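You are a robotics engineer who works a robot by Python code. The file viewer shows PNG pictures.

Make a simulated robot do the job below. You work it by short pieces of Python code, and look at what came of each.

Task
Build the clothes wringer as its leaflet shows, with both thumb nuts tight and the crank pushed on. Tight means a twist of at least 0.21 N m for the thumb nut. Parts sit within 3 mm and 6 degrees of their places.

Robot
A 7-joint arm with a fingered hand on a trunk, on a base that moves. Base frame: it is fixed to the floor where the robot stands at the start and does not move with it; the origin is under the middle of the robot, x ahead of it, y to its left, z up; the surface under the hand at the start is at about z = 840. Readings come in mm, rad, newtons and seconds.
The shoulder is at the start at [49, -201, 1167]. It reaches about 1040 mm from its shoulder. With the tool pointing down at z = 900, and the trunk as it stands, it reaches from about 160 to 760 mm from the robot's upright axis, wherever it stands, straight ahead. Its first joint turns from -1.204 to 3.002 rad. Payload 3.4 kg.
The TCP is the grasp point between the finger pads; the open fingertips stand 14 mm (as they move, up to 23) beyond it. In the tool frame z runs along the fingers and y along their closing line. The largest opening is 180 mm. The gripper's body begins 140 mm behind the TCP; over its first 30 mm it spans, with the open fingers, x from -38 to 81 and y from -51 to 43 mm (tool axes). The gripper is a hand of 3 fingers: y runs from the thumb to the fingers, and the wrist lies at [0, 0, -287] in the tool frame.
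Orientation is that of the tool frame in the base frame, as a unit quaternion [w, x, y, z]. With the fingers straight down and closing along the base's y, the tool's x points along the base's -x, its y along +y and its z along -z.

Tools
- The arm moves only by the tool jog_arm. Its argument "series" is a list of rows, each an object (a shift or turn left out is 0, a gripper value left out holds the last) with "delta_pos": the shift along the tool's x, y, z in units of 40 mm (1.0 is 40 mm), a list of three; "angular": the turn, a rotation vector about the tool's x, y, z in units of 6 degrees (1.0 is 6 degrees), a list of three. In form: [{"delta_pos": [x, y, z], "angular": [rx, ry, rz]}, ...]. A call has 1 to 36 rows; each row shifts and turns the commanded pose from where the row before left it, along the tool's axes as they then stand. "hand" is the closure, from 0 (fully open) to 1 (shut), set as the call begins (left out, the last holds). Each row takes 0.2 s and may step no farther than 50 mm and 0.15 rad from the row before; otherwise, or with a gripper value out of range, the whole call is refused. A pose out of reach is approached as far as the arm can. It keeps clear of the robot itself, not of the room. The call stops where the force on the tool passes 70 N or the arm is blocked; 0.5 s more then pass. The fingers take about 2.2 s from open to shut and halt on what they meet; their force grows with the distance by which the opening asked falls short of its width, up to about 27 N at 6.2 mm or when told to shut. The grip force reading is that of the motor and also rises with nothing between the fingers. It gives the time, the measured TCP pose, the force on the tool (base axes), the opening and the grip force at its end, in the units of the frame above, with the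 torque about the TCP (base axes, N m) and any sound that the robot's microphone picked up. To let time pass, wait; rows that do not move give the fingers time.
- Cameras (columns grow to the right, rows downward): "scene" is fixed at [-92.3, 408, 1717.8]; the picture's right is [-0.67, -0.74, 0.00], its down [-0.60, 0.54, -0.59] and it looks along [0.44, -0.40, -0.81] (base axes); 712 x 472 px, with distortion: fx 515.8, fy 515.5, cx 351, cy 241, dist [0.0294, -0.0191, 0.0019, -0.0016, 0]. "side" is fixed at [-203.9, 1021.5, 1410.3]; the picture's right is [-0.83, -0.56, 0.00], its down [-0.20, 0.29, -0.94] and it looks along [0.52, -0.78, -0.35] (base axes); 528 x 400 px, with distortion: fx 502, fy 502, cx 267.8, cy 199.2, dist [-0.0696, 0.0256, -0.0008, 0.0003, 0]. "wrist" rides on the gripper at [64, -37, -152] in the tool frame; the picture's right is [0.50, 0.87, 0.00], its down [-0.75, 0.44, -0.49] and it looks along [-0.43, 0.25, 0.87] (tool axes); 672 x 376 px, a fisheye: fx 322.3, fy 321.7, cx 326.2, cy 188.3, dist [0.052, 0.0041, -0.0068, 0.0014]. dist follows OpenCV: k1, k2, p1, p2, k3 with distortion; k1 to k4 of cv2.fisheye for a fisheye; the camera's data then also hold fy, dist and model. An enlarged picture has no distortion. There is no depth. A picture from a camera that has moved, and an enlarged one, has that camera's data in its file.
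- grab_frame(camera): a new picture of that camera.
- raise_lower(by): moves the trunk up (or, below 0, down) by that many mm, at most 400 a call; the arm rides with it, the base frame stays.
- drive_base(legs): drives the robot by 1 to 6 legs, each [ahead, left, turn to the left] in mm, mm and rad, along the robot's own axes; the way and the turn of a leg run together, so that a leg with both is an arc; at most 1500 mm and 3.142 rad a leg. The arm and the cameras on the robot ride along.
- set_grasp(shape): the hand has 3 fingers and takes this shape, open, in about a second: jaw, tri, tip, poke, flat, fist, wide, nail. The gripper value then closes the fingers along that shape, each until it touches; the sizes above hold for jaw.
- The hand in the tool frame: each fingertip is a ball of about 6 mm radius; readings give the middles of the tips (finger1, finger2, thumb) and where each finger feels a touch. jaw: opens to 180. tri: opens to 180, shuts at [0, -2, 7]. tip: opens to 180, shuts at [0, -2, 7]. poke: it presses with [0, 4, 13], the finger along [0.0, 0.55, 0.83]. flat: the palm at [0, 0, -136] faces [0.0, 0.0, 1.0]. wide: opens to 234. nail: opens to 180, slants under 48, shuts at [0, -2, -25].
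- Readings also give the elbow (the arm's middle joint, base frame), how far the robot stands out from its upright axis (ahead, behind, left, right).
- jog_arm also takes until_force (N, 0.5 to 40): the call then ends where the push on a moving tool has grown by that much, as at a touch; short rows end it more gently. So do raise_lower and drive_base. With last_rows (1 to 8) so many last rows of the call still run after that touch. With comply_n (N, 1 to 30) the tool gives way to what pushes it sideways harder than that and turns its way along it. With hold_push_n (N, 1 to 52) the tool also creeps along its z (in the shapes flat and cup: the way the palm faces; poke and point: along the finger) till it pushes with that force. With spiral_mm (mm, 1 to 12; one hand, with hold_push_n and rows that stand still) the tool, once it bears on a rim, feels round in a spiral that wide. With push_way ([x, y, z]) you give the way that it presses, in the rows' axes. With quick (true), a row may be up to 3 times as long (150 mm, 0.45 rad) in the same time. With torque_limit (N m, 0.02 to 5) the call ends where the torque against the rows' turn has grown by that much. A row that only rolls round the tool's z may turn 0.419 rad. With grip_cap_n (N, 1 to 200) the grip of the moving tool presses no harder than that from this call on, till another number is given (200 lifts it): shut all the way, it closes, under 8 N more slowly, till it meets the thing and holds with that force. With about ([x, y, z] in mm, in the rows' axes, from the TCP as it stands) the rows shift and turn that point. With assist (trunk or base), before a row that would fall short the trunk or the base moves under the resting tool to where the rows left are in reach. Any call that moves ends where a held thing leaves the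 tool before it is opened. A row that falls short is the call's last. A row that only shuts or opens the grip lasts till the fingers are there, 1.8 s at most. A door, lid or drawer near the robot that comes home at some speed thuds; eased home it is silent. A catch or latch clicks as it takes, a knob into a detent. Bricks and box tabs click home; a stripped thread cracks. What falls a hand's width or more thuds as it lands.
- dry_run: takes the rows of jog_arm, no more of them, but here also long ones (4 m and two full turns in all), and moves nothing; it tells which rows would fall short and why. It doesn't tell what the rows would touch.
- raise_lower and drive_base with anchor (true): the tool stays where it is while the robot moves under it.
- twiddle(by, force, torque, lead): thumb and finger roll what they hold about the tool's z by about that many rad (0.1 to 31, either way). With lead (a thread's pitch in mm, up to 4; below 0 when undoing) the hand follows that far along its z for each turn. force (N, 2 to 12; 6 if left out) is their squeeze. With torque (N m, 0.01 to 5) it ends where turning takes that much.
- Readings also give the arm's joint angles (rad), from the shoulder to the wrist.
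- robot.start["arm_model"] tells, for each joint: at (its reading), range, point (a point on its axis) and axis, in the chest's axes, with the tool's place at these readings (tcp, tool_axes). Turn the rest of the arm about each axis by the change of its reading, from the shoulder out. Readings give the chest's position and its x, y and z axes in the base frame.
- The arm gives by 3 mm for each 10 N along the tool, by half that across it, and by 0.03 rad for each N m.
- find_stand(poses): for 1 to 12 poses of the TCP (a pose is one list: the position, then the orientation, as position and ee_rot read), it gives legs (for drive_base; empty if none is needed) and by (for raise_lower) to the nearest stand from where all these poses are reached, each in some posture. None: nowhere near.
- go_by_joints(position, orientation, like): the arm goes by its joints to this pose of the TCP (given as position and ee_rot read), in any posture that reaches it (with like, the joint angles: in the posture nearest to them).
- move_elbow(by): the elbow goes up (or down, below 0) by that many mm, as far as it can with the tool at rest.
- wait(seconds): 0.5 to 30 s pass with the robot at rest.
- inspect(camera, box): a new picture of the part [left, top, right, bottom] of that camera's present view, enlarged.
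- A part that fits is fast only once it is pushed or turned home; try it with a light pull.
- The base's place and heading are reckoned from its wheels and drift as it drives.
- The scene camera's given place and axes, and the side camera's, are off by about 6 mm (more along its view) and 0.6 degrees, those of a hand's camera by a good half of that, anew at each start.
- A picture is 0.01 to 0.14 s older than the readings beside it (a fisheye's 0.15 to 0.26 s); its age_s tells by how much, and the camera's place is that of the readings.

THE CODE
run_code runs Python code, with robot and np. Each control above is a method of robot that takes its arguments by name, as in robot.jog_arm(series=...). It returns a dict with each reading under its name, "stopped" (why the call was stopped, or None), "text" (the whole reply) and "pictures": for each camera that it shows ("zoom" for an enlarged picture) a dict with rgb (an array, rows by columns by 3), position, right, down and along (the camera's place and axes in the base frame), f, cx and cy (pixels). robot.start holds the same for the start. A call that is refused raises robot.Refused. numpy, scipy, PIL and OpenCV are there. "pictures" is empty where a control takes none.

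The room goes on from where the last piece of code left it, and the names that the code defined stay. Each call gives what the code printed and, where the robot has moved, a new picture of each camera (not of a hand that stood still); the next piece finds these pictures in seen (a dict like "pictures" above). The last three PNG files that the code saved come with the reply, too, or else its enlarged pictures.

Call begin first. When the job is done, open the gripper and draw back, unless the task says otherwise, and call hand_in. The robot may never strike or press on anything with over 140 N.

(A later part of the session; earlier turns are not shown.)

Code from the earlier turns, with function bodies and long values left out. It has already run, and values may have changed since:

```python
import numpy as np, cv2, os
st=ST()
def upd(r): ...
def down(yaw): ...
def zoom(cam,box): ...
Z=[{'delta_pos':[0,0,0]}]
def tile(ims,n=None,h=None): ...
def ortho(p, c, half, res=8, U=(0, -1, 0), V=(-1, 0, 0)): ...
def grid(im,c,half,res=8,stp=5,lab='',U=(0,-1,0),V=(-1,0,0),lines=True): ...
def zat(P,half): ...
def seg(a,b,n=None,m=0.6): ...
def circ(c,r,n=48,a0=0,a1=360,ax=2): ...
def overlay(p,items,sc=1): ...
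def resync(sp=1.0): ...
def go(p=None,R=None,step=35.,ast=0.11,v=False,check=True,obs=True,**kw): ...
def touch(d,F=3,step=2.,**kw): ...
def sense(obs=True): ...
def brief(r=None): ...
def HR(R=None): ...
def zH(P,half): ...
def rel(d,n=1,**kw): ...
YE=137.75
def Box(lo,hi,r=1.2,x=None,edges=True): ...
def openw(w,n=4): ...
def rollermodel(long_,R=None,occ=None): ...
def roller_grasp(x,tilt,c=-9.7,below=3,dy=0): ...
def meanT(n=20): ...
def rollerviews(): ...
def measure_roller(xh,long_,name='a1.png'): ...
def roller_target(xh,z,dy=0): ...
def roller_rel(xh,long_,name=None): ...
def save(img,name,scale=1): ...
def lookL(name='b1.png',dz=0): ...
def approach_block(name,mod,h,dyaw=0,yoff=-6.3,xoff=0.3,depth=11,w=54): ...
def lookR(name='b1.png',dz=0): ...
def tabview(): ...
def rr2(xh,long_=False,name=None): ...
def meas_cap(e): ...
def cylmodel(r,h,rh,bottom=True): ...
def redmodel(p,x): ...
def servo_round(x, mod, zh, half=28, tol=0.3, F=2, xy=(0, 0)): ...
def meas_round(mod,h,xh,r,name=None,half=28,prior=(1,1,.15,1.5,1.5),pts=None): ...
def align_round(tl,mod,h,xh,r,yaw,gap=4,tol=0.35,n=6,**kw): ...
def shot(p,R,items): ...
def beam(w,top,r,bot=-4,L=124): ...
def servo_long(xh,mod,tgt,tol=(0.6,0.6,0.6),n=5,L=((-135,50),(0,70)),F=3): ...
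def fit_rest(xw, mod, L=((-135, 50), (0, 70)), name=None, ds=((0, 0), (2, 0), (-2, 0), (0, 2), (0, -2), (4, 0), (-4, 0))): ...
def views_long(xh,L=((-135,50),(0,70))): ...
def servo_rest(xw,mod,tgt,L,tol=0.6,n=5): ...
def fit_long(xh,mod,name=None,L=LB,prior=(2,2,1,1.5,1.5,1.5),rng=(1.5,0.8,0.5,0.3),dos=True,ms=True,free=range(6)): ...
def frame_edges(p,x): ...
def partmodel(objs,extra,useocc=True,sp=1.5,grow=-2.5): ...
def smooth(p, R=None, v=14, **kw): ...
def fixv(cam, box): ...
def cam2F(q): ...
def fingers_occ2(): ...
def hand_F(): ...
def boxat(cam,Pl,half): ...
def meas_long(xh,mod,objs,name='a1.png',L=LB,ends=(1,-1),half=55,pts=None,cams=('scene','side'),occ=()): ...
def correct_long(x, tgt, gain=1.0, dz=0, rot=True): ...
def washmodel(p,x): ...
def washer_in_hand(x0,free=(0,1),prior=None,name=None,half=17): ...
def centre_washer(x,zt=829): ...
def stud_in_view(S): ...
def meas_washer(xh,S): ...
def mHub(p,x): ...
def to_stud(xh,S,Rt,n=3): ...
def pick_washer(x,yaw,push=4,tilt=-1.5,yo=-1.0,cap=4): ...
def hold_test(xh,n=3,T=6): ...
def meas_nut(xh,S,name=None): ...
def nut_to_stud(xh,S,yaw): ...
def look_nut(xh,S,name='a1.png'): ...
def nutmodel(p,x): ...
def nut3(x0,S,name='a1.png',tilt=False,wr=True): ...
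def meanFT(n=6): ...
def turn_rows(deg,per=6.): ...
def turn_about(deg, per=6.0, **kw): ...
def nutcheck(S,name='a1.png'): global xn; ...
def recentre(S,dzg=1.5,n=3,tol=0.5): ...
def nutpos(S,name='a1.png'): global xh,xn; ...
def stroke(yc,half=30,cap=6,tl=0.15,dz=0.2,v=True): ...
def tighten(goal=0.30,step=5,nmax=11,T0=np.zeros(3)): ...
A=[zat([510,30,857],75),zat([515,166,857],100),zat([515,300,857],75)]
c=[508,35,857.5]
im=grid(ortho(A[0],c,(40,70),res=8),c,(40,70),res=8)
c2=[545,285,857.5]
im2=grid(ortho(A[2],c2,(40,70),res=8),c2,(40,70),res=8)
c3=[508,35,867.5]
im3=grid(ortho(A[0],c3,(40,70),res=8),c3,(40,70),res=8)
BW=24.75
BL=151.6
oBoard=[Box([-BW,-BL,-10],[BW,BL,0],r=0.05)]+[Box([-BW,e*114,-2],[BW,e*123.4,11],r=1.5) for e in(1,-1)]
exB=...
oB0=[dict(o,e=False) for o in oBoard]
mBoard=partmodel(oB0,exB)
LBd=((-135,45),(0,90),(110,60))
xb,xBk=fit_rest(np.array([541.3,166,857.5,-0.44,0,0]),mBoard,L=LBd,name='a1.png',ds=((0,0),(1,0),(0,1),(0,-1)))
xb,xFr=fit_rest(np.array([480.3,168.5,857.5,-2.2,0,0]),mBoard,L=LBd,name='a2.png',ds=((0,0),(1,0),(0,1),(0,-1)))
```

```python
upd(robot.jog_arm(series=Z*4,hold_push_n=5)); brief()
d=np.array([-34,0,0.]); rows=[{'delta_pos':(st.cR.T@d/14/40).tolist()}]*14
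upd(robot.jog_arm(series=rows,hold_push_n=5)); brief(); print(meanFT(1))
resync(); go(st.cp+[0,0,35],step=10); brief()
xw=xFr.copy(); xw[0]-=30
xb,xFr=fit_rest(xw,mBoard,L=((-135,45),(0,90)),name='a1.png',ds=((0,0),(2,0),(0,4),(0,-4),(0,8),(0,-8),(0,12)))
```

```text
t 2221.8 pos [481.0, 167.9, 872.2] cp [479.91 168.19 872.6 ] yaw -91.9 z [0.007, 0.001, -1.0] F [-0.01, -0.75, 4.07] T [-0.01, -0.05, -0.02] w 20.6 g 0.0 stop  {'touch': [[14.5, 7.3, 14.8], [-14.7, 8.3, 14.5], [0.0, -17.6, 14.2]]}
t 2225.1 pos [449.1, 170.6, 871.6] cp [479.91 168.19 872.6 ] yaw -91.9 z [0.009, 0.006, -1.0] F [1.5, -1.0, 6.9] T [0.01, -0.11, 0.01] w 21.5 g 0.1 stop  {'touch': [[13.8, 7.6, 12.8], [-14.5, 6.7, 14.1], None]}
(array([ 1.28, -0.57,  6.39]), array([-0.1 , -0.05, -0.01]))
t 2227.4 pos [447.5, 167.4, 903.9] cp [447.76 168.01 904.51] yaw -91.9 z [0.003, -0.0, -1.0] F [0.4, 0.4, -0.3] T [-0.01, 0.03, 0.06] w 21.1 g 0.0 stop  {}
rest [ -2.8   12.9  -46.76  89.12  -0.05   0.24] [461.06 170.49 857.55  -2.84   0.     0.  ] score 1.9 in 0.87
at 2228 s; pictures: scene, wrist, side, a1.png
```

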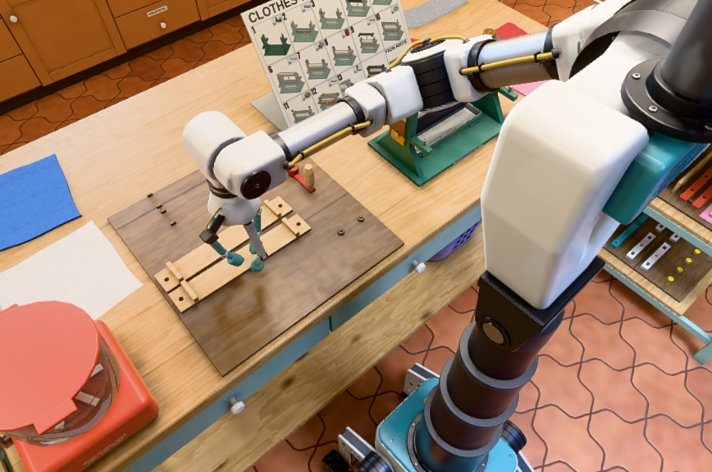

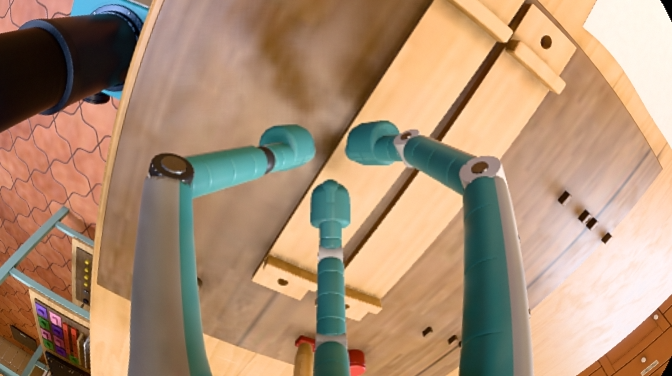

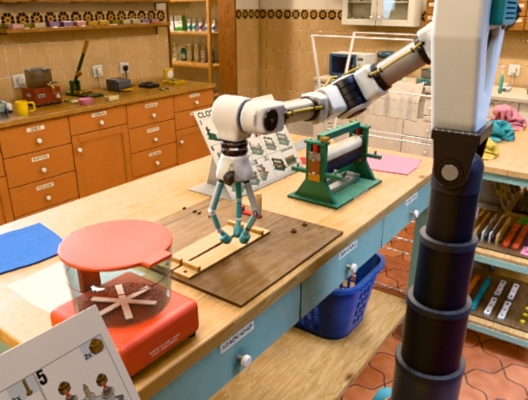

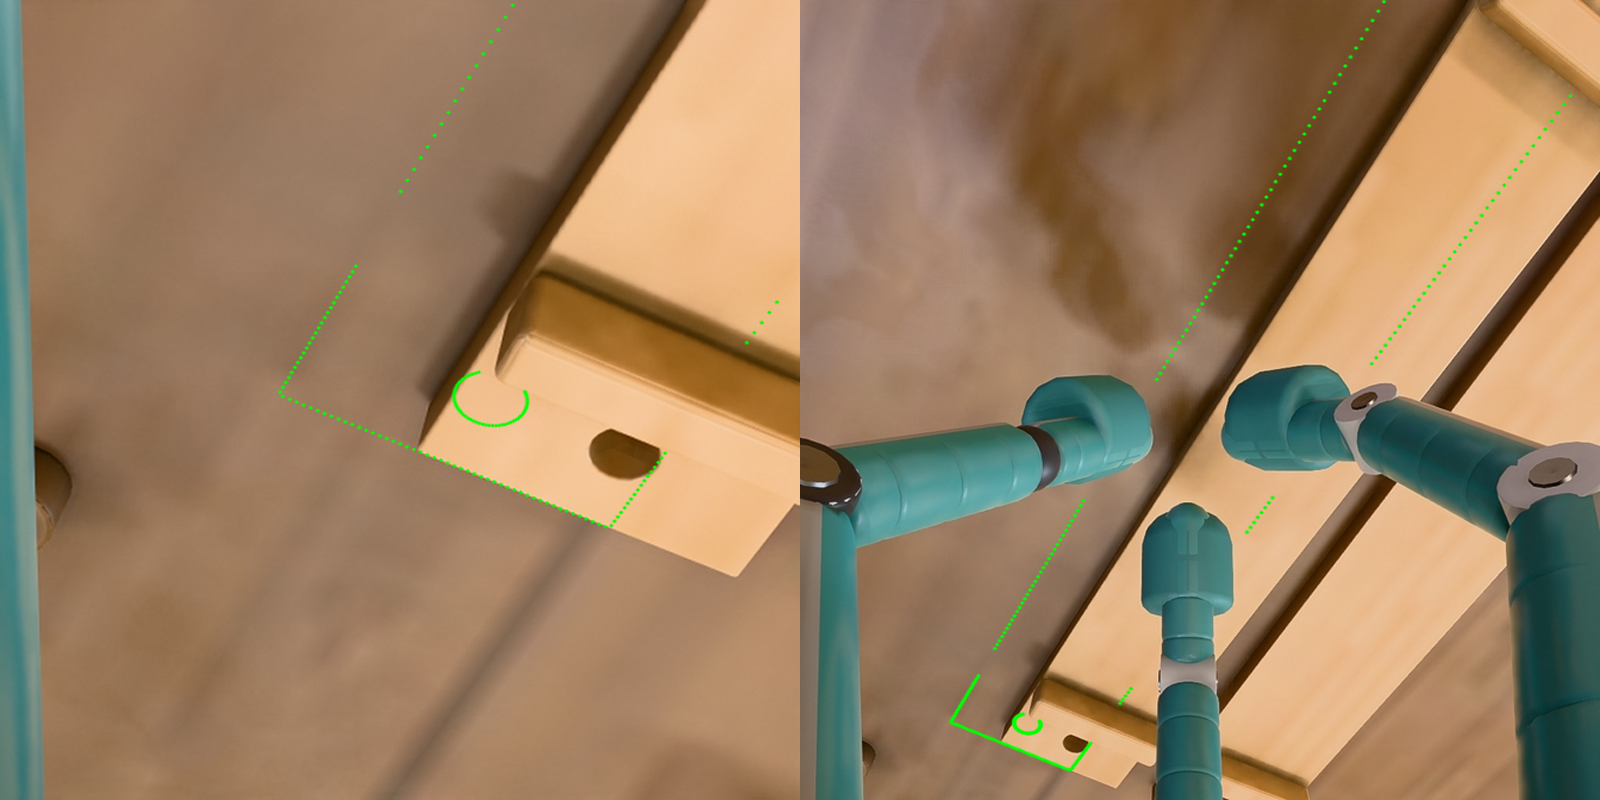

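```python
xb,xFr=fit_rest(np.array([480.8,168.5,857.5,-2.4,0,0]),mBoard,L=((-135,45),(0,90)),ds=((0,0),(2,0),(0,2),(0,-2)))
openw(90,5); gx=511.2+(140-168)*0.025
go([gx-25.5,140+0.6,890],down(-91.4),step=15); sense(); print(st.fp, st.r['fingertips'])
xb,_=fit_rest(xFr,mBoard,L=((-135,45),(0,90)),ds=((0,0),(2,0),(0,2),(0,-2))); xb2,_=fit_rest(xBk,mBoard,L=((-135,45),(0,90)),ds=((0,0),(2,0),(0,2),(0,-2)))
mid=(xb[1]+xb2[1])/2; print('gap centre in H y',mid)
go(st.cp+HR()@[0,mid-25.5,0],obs=False)
r=touch([0,0,-30],4,1.5); brief(); print(meanFT(2)); sense(False); print(st.fp)
save(tile([zH([44,25,-8],30)['rgb'],zH([-44,25,-8],30)['rgb'],zoom('scene',[205,225,265,285])['rgb']],3,600),'a1.png')
```

```text
rest [ -2.57  31.97 -46.84  89.56  -0.05   0.24] [480.11 169.6  857.5   -2.4   -0.    -0.  ] score 5.8 in 1.00
[484.75 139.17 889.52] [[44.0, 24.3, 7.6], [-44.1, 26.3, 7.7], [0.5, -51.0, 7.8]]
rest [-29.73  -5.16 -32.02  89.05  -0.02   0.08] [480.33 169.13 857.5   -2.38  -0.    -0.  ] score 5.8 in 1.00
rest [-28.51  55.53 -32.1   90.99  -0.02   0.08] [540.92 166.41 857.5   -0.44   0.    -0.  ] score 4.5 in 1.00
gap centre in H y 25.187297222909052
t 2238.0 pos [484.1, 140.5, 863.8] cp [484.4 139.2 863.8] yaw -91.5 z [-0.001, -0.001, -1.0] F [-0.6, 0.1, 0.8] T [0.05, -0.01, 0.0] w 89.8 g 0.0 stop stopped in row 20: the force on the tool changed by as much  {'touch': [[48.6, 29.1, 6.5], None, None]}
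(array([-0.4 , -0.17,  0.67]), array([ 0.03, -0.02,  0.01]))
[484.64 140.02 863.89]
at 2240 s; pictures: scene, wrist, side, a1.png
```

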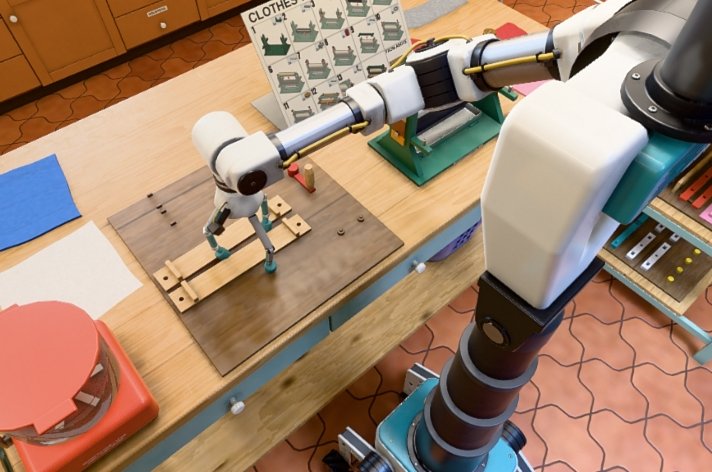

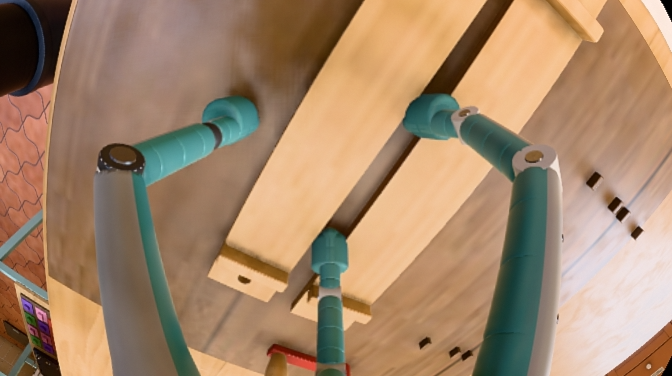

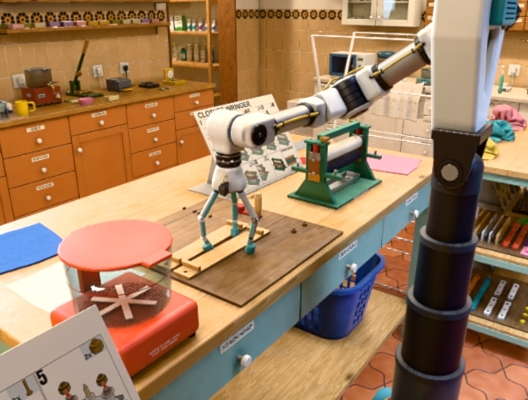

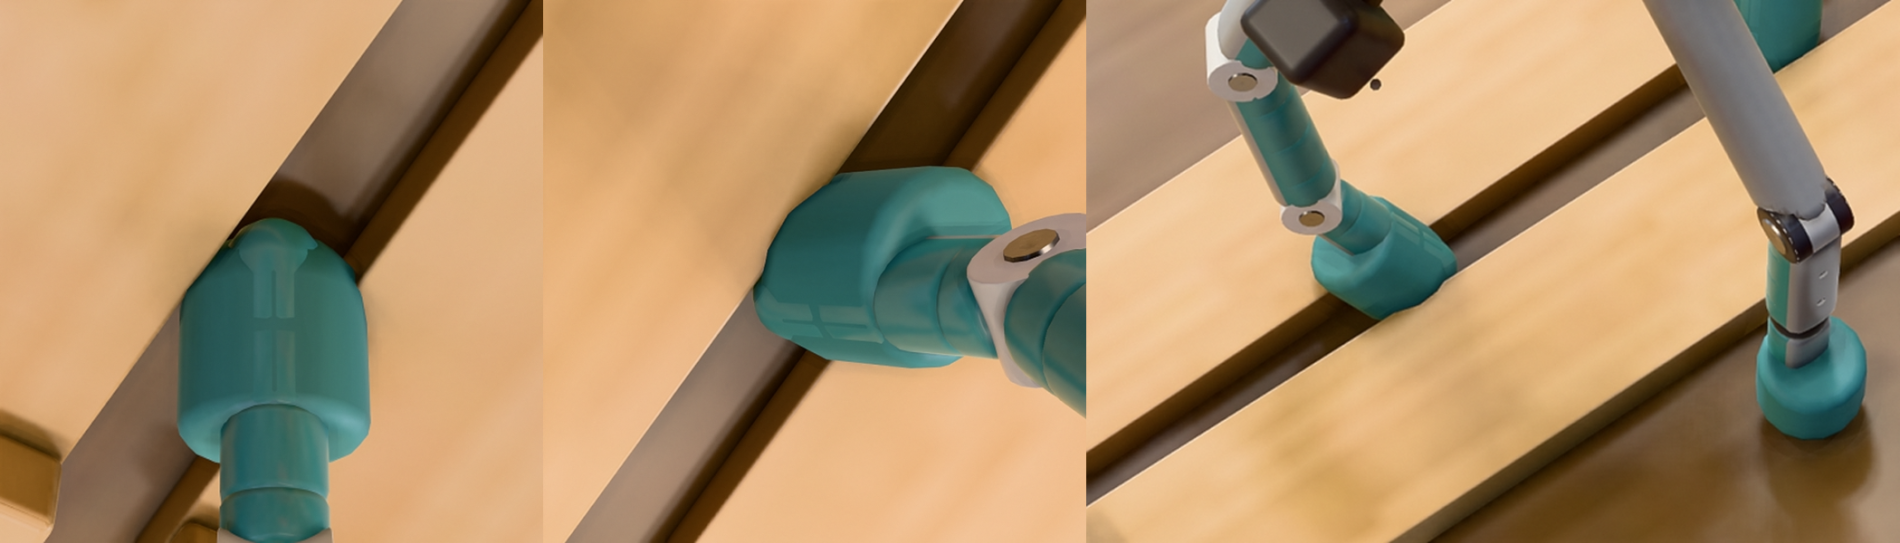

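```python
r=touch([-25,0,0],7,2); brief()
rel([4,0,0]); r=touch([0,0,35],4,5); brief()
xw=xFr.copy(); xw[0]-=27
xb,xFr=fit_rest(xw,mBoard,L=((-135,45),(0,90)),name='a1.png',ds=((0,0),(2,0),(0,3),(0,-3),(0,6),(0,-6)))
```

```text
t 2242.5 pos [460.0, 141.2, 864.1] cp [459.4 139.2 863.8] yaw -91.5 z [-0.006, -0.003, -1.0] F [1.0, 0.1, -0.5] T [0.05, 0.0, -0.01] w 90.2 g 0.0 stop  {}
t 2244.9 pos [463.2, 140.1, 899.3] cp [463.4 139.2 898.8] yaw -91.5 z [-0.006, -0.003, -1.0] F [0.1, -0.4, 0.1] T [-0.03, 0.0, 0.0] w 89.9 g 0.2 stop  {}
rest [-30.54  -8.49 -41.12  89.72   0.18  -0.26] [454.92 170.49 857.49  -1.7    0.     0.  ] score 5.9 in 1.00
at 2245 s; pictures: scene, wrist, side, a1.png
```

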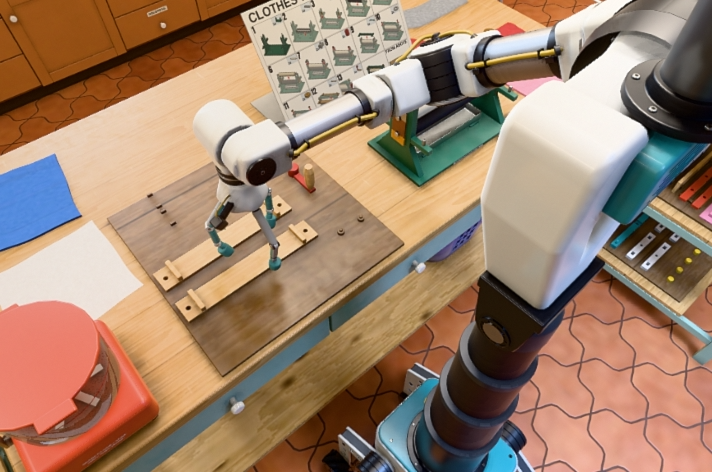

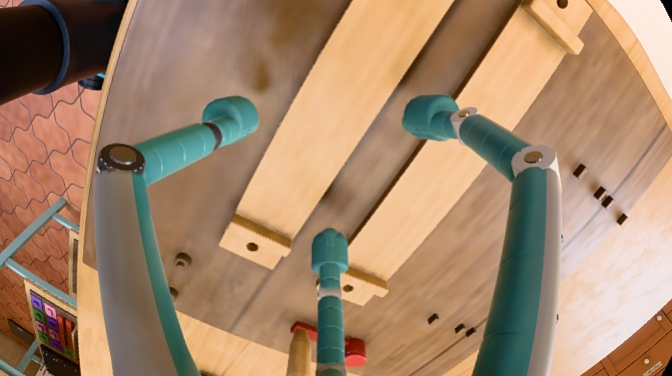

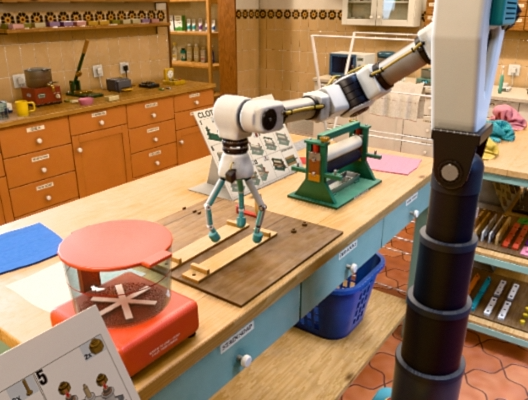

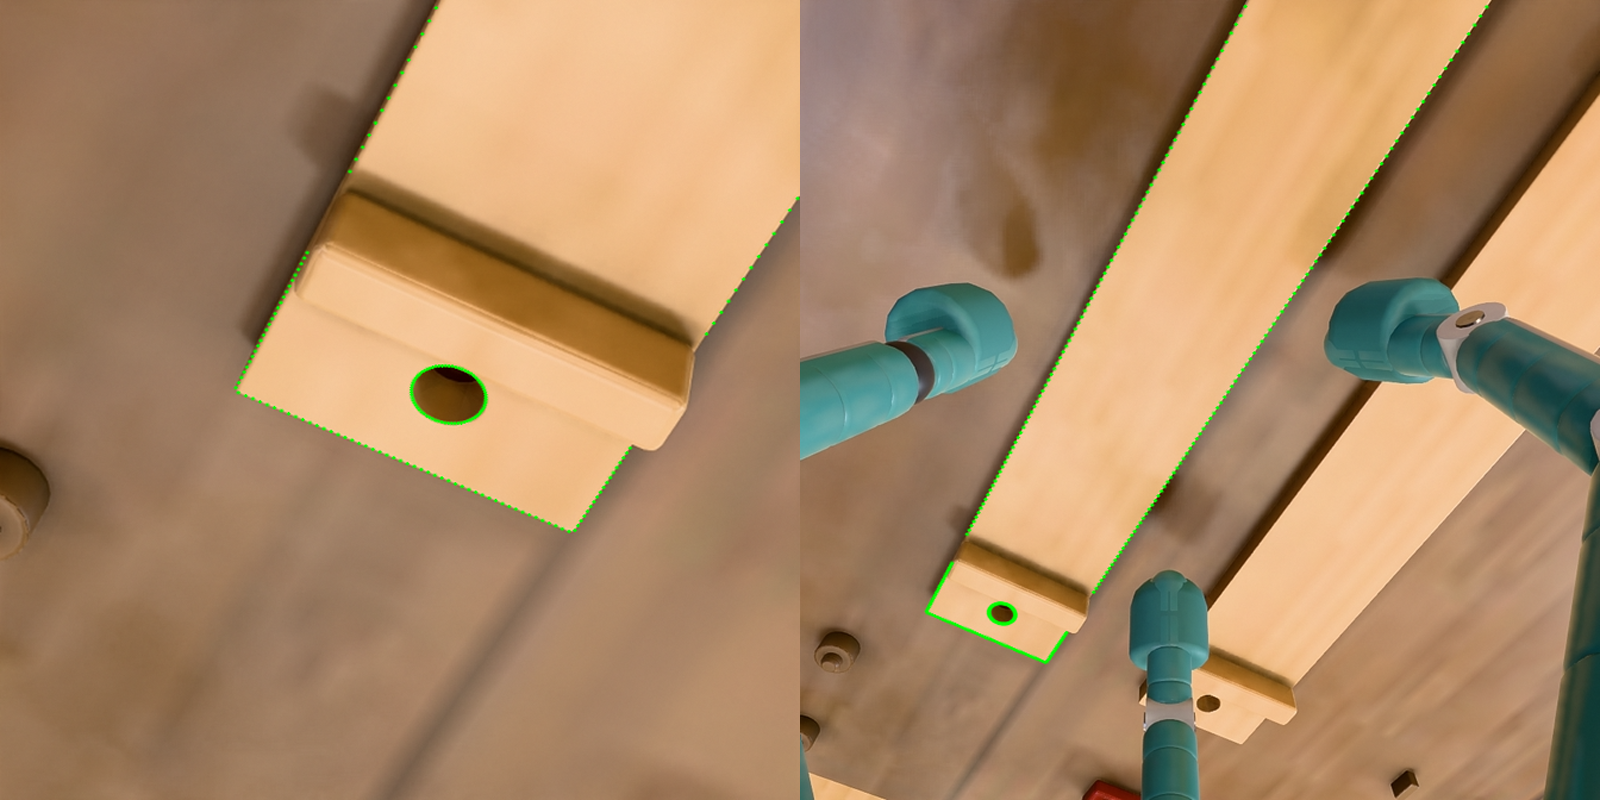

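```python
LBd=((-135,45),(0,85))
openw(84,3)
xh=servo_rest(xFr,mBoard,[0,-10.25,-7.5,90],LBd,tol=0.7)
r=touch([0,0,-6],2.0,0.8); brief(); print(meanFT(2)); 
xh,xFr=fit_rest(xFr,mBoard,L=LBd,ds=((0,0),(1.5,0),(0,1.5),(0,-1.5))); print(st.fp)
for w_ in (76,72,68,64.5):
    openw(w_,3); print(w_,st.r['width'],st.r['finger_force'],st.r['fingertips'],st.r.get('touch'),st.r['mean force'])
xh,xFr=fit_rest(xFr,mBoard,L=LBd,name='a1.png',ds=((0,0),(1.5,0),(0,1.5),(0,-1.5),(0,-3)))
```

```text
rest [ 1.   -9.75 -8.13 89.72  0.18 -0.26] [455.96 169.93 857.48  -1.77   0.     0.  ] score 5.8 in 1.00
rest [  0.76 -10.06  -8.23  89.71   0.18  -0.25] [455.96 169.93 857.48  -1.78   0.     0.  ] score 5.7 in 1.00
rest [ -0.32 -10.32  -7.59  89.71   0.22  -0.3 ] [456.12 169.78 857.48  -1.75   0.     0.  ] score 5.8 in 1.00
t 2255.1 pos [466.5, 170.2, 863.9] cp [466.16 169.26 863.9 ] yaw -91.5 z [-0.004, -0.004, -1.0] F [0.5, -0.3, 0.3] T [0.01, -0.06, 0.01] w 83.7 g 0.0 stop stopped in row 5: the force on the tool changed by as much a {}
(array([ 0.17, -0.1 ,  0.12]), array([ 0.01, -0.02, -0.01]))
rest [ -0.29 -10.29  -6.49  89.7    0.21  -0.28] [456.43 170.26 857.48  -1.67   0.     0.  ] score 5.7 in 1.00
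[466.75 169.75 863.92]
76 77.1 0.1 [[39.4, 22.4, 7.0], [-39.4, 21.8, 7.3], [-0.5, -44.6, 7.0]] None [0.08, 0.14, 0.14]
72 72.1 0.0 [[37.0, 21.8, 6.6], [-36.4, 21.2, 6.8], [0.0, -41.6, 7.3]] None [0.09, -0.44, 0.16]
68 68.5 0.8 [[33.6, 18.6, 6.9], [-33.9, 18.8, 7.3], [-0.2, -41.1, 7.1]] [[33.9, 16.6, 9.2], [-34.3, 13.7, 7.6], [-0.4, -36.5, 6.9]] [0.23, -0.34, 0.15]
64.5 66.5 6.0 [[32.0, 19.8, 6.3], [-31.9, 20.4, 7.2], [-0.2, -41.1, 7.1]] [[31.9, 13.7, 7.3], [-31.8, 14.6, 7.8], [0.0, -35.3, 6.8]] [0.03, -0.29, 1.45]
rest [ -0.29 -10.61  -6.45  89.89   0.22  -0.29] [456.06 170.26 857.48  -1.49   0.     0.  ] score 5.5 in 1.00
at 2262 s; pictures: scene, wrist, side, a1.png
```

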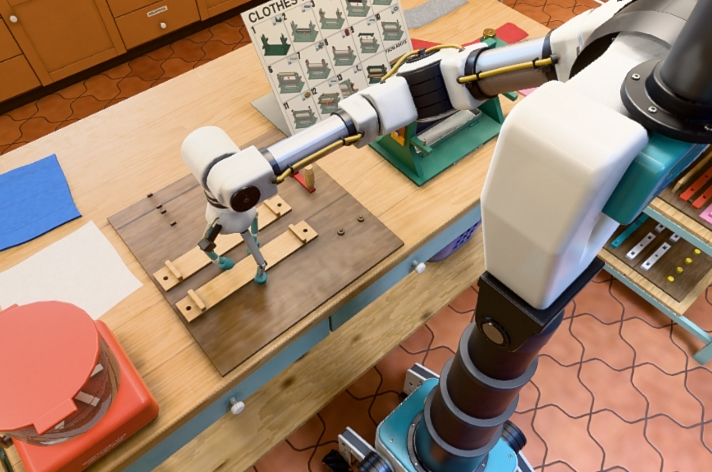

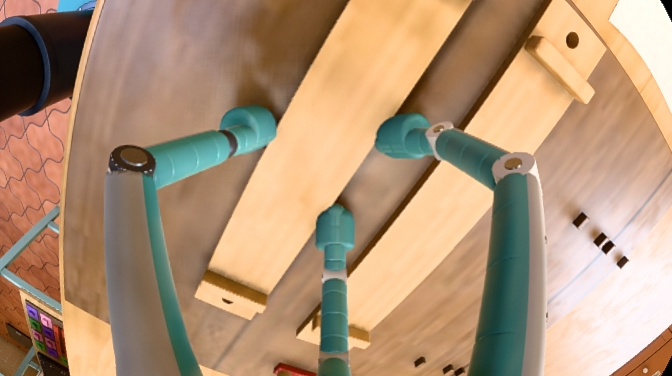

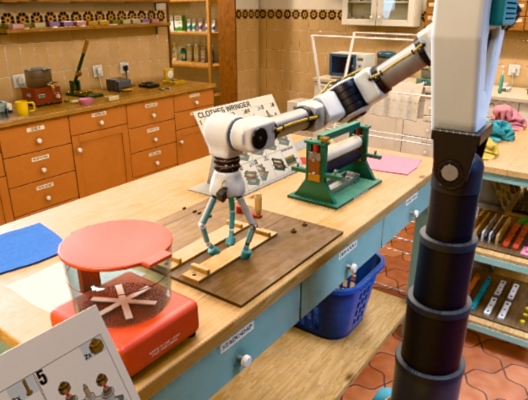

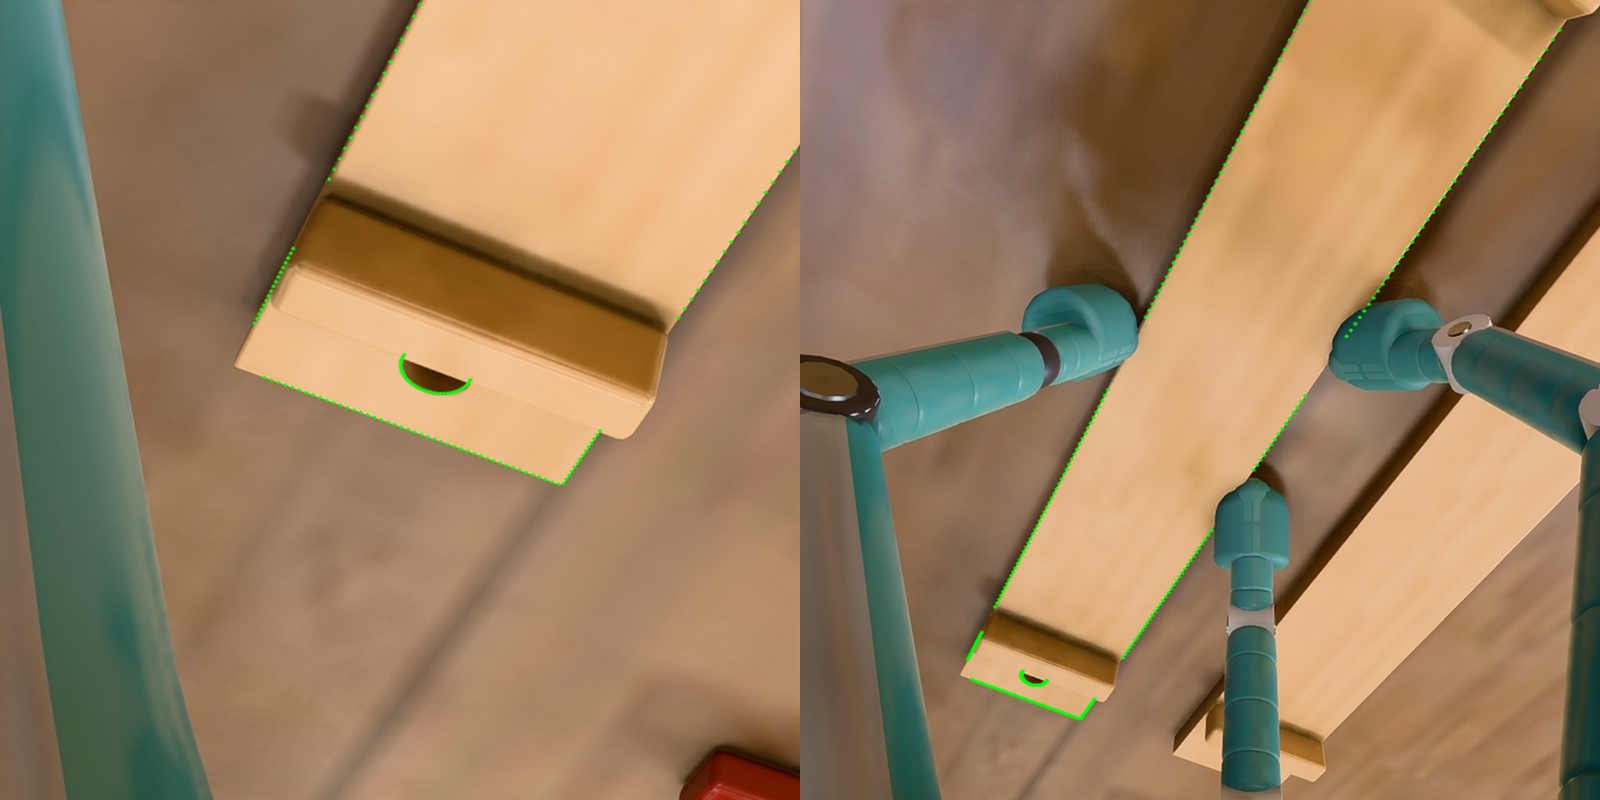

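```python
openw(78,3)
for i in range(5):
    rel([0,0,-0.8]); F,T=meanFT(1); print(st.r['position'],F,st.r.get('touch'))
    if F[2]>2.0: break
for w_ in (73,68.5,64.5):
    openw(w_,3); print(w_,st.r['width'],st.r['finger_force'],st.r['fingertips'],st.r.get('touch'),st.r['mean force'])
xh,xFr=fit_rest(xFr,mBoard,L=LBd,ds=((0,0),(1.5,0),(0,1.5),(0,-1.5),(0,-3))); print(st.fp)
```

```text
[466.9, 170.0, 863.5] [ 0.01 -0.02  1.63] [[38.4, 23.6, 13.6], [-40.0, 25.2, 14.5], None]
[466.7, 170.3, 863.5] [-0.61 -0.11  3.82] [[40.5, 22.5, 14.1], [-39.6, 24.0, 14.3], None]
73 77.6 0.1 [[42.1, 22.2, 6.8], [-42.5, 22.4, 7.2], [0.2, -42.3, 8.2]] [[42.1, 25.5, 13.8], [-42.7, 26.5, 15.3], None] [-0.46, -0.11, 3.72]
68.5 64.1 6.0 [[31.6, 20.7, 6.3], [-30.9, 19.9, 7.1], [0.4, -37.4, 7.4]] [[31.0, 16.2, 8.9], [-31.1, 15.9, 7.8], [-0.5, -33.5, 7.0]] [-0.08, 0.25, 3.36]
64.5 64.2 0.0 [[30.3, 21.4, 4.6], [-30.7, 21.3, 7.8], [0.0, -39.5, 6.4]] [[32.0, 17.7, 12.2], [-30.9, 16.1, 11.0], [-0.9, -34.8, 7.1]] [0.42, 0.08, 2.96]
rest [-0.61 -9.51 -5.22 89.93  0.17 -0.23] [456.32 169.94 857.48  -1.4    0.     0.  ] score 5.6 in 0.99
[465.84 169.12 862.66]
at 2271 s; pictures: scene, wrist, side, 3903_zoom.png, 3904_zoom.png
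```

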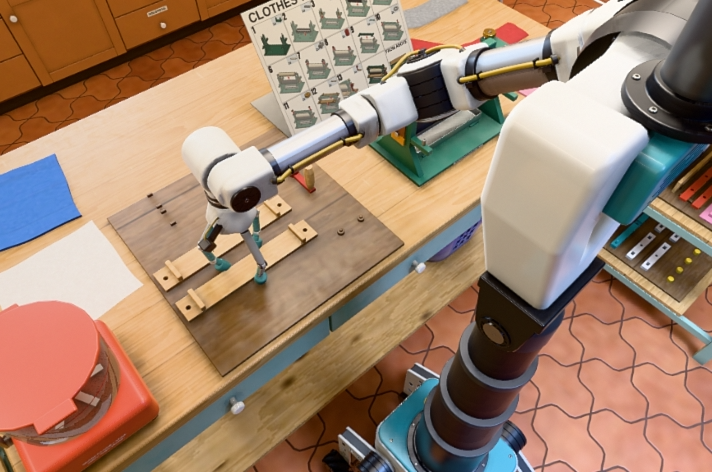

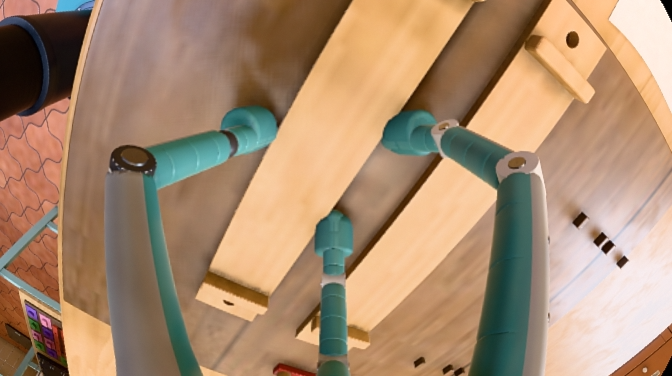

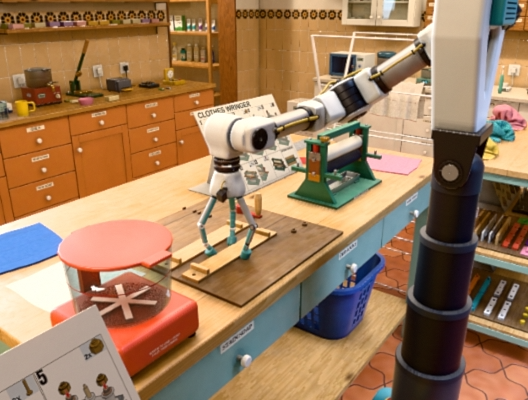

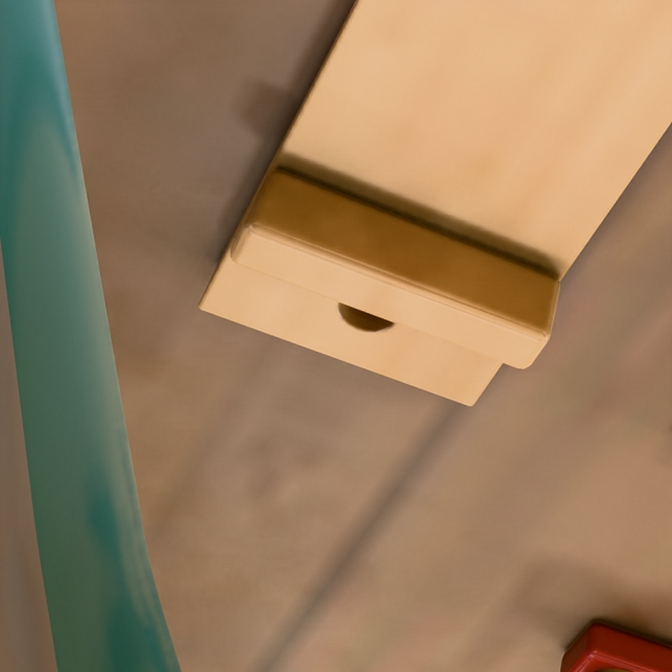

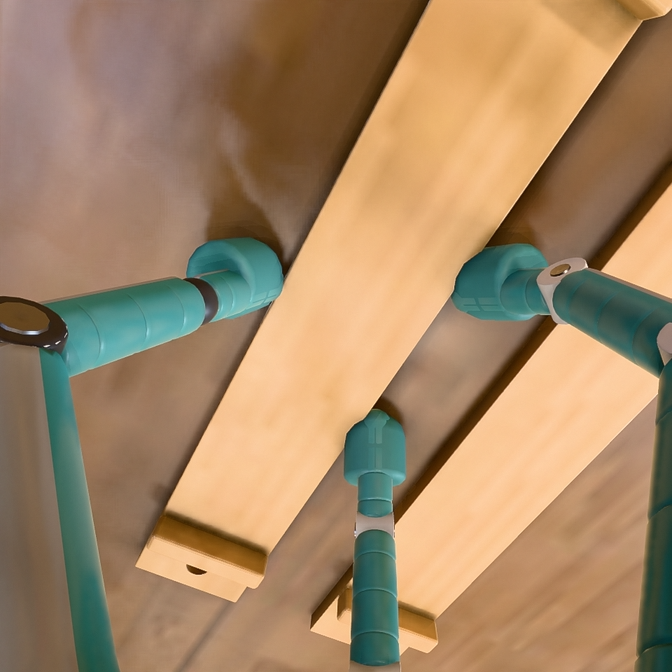

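```python
openw(61,4); print(st.r['width'],st.r['finger_force'],st.r['fingertips'],st.r.get('touch'),st.r['mean force'])
xh,xFr=fit_rest(xFr,mBoard,L=LBd,ds=((0,0),(1.5,0),(0,1.5),(0,-1.5),(0,-3))); xh0=xh.copy()
smooth(st.cp+[0,0,15],v=2); F,T=meanFT(2); print(F,T,st.r['width'],st.r['finger_force'],st.r['fingertips'],st.r.get('touch'))
LBh=((-135,45),(0,85),(110,50))
xh=fit_long(xh,mBoard,L=LBh,ms=False); 
save(tile([overlay(q,[(mBoard,xh)]) for q in st.VL[:2]]+[zoom('side',[170,215,290,295])['rgb']],3,620),'a1.png')
```

```text
60.0 7.5 [[23.1, 18.2, 5.1], [-23.0, 18.1, 6.4], [0.0, -39.1, 5.6]] [[23.1, 13.8, 4.7], [-22.5, 15.0, 6.5], [0.0, -35.8, 7.2]] [0.21, 0.3, 2.12]
rest [  1.19 -11.05  -6.01  90.03   0.23  -0.25] [455.53 168.58 857.49  -1.35   0.     0.  ] score 5.5 in 0.94
t 2275.1 pos [467.4, 170.1, 873.5] cp [467.4 170.1 873.5] yaw -91.3 z [-0.006, -0.003, -1.0] F [-0.3, -0.4, 0.3] T [0.04, 0.01, 0.01] w 59.2 g 0.0 stop stopped in row 10: the held thing left the tool; the command {'touch': [[32.5, 17.2, 14.8], None, None]}
Traceback (most recent call last):
  File "code201", line 3, in <module>
    smooth(st.cp+[0,0,15],v=2); F,T=meanFT(2); print(F,T,st.r['width'],st.r['finger_force'],st.r['fingertips'],st.r.get('touch'))
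    ~~~~~~^^^^^^^^^^^^^^^^^^^^
  File "code123", line 26, in smooth
    if r['stopped']: resync(); brief(); raise RuntimeError('STOPPED: '+r['stopped'])
                                        ^^^^^^^^^^^^^^^^^^^^^^^^^^^^^^^^^^^^^^^^^^^^
RuntimeError: STOPPED: stopped in row 10: the held thing left the tool; the commanded pose is now the measured one
at 2275 s; pictures: scene, wrist, side, 3909_zoom.png, 3910_zoom.png
```

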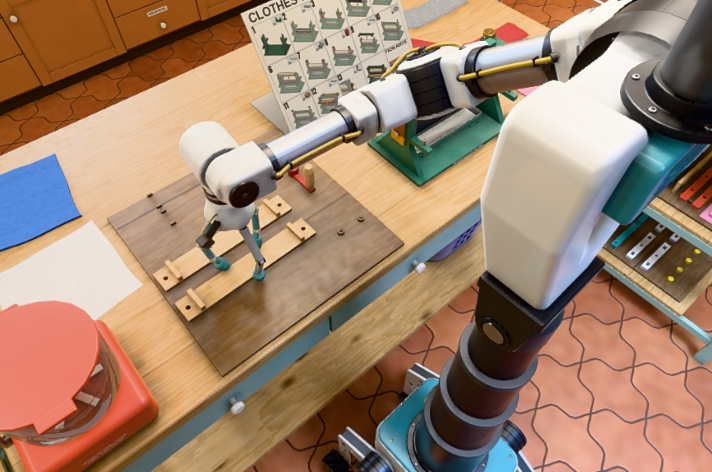

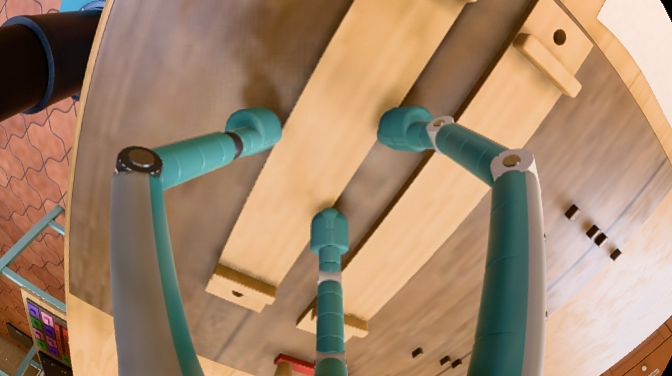

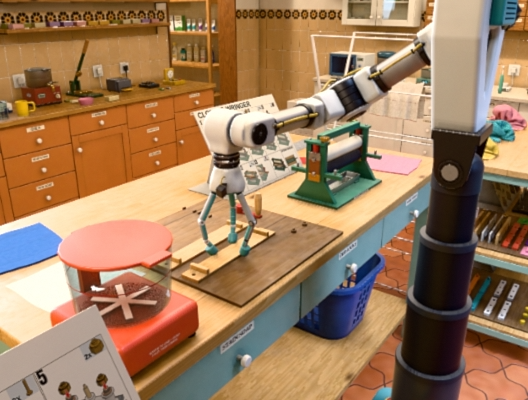

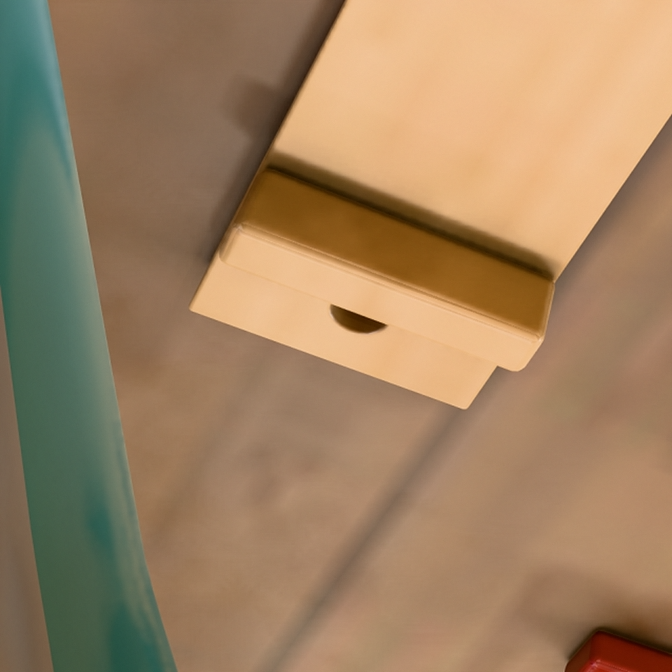

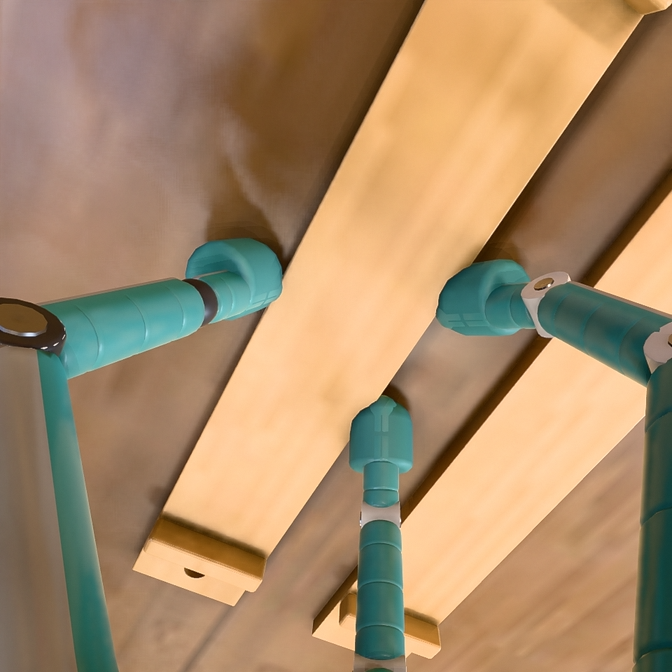

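```python
openw(84,2); go(st.cp+[0,0,45],step=10)
go([440,60,925],step=20); sense()
xb,xFr=fit_rest(xFr,mBoard,L=((-135,45),(0,85)),ds=((0,0),(2,0),(0,2),(0,-2)))
a=zat([407,-14,855],22); b=zat([452,50,860],40)
s1=zoom('side',[285,215,320,245]); s2=zoom('scene',[330,210,370,245]); s3=zoom('side',[235,215,280,250])
save(tile([a['rgb'],b['rgb'],s1['rgb'],s2['rgb'],s3['rgb']],3,560),'a1.png')
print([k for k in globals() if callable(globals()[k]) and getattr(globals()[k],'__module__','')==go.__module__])
```

```text
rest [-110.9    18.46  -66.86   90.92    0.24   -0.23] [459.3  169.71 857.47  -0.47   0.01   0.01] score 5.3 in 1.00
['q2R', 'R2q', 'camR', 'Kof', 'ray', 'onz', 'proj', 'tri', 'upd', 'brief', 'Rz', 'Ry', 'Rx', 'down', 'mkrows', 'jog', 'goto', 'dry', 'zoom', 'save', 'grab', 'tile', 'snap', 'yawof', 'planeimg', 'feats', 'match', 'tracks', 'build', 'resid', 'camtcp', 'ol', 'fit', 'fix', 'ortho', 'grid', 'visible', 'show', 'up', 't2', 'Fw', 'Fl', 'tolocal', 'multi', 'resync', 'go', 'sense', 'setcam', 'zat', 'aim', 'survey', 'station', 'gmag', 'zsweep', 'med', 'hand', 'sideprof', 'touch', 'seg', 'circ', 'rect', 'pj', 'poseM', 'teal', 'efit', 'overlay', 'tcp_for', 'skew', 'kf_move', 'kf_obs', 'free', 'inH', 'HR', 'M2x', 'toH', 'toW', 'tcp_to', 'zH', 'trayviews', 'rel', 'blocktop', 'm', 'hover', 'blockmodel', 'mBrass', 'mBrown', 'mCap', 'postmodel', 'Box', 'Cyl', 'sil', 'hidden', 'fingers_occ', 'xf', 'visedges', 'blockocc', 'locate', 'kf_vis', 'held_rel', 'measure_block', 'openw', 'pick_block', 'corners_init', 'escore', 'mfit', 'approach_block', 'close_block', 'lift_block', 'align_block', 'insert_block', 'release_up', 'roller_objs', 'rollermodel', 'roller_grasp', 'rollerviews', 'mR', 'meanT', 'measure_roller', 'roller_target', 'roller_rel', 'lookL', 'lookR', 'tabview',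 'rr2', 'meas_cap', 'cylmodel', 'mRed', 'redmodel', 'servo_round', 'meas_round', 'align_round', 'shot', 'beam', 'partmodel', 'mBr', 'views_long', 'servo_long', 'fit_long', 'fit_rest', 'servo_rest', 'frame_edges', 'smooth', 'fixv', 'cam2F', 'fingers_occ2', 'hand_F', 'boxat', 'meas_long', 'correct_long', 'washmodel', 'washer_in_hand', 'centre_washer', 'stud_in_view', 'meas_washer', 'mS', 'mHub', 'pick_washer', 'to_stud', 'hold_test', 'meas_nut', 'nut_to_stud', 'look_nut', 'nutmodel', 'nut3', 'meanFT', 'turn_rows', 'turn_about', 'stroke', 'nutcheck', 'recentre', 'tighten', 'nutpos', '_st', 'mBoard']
at 2280 s; pictures: scene, wrist, side, a1.png
```

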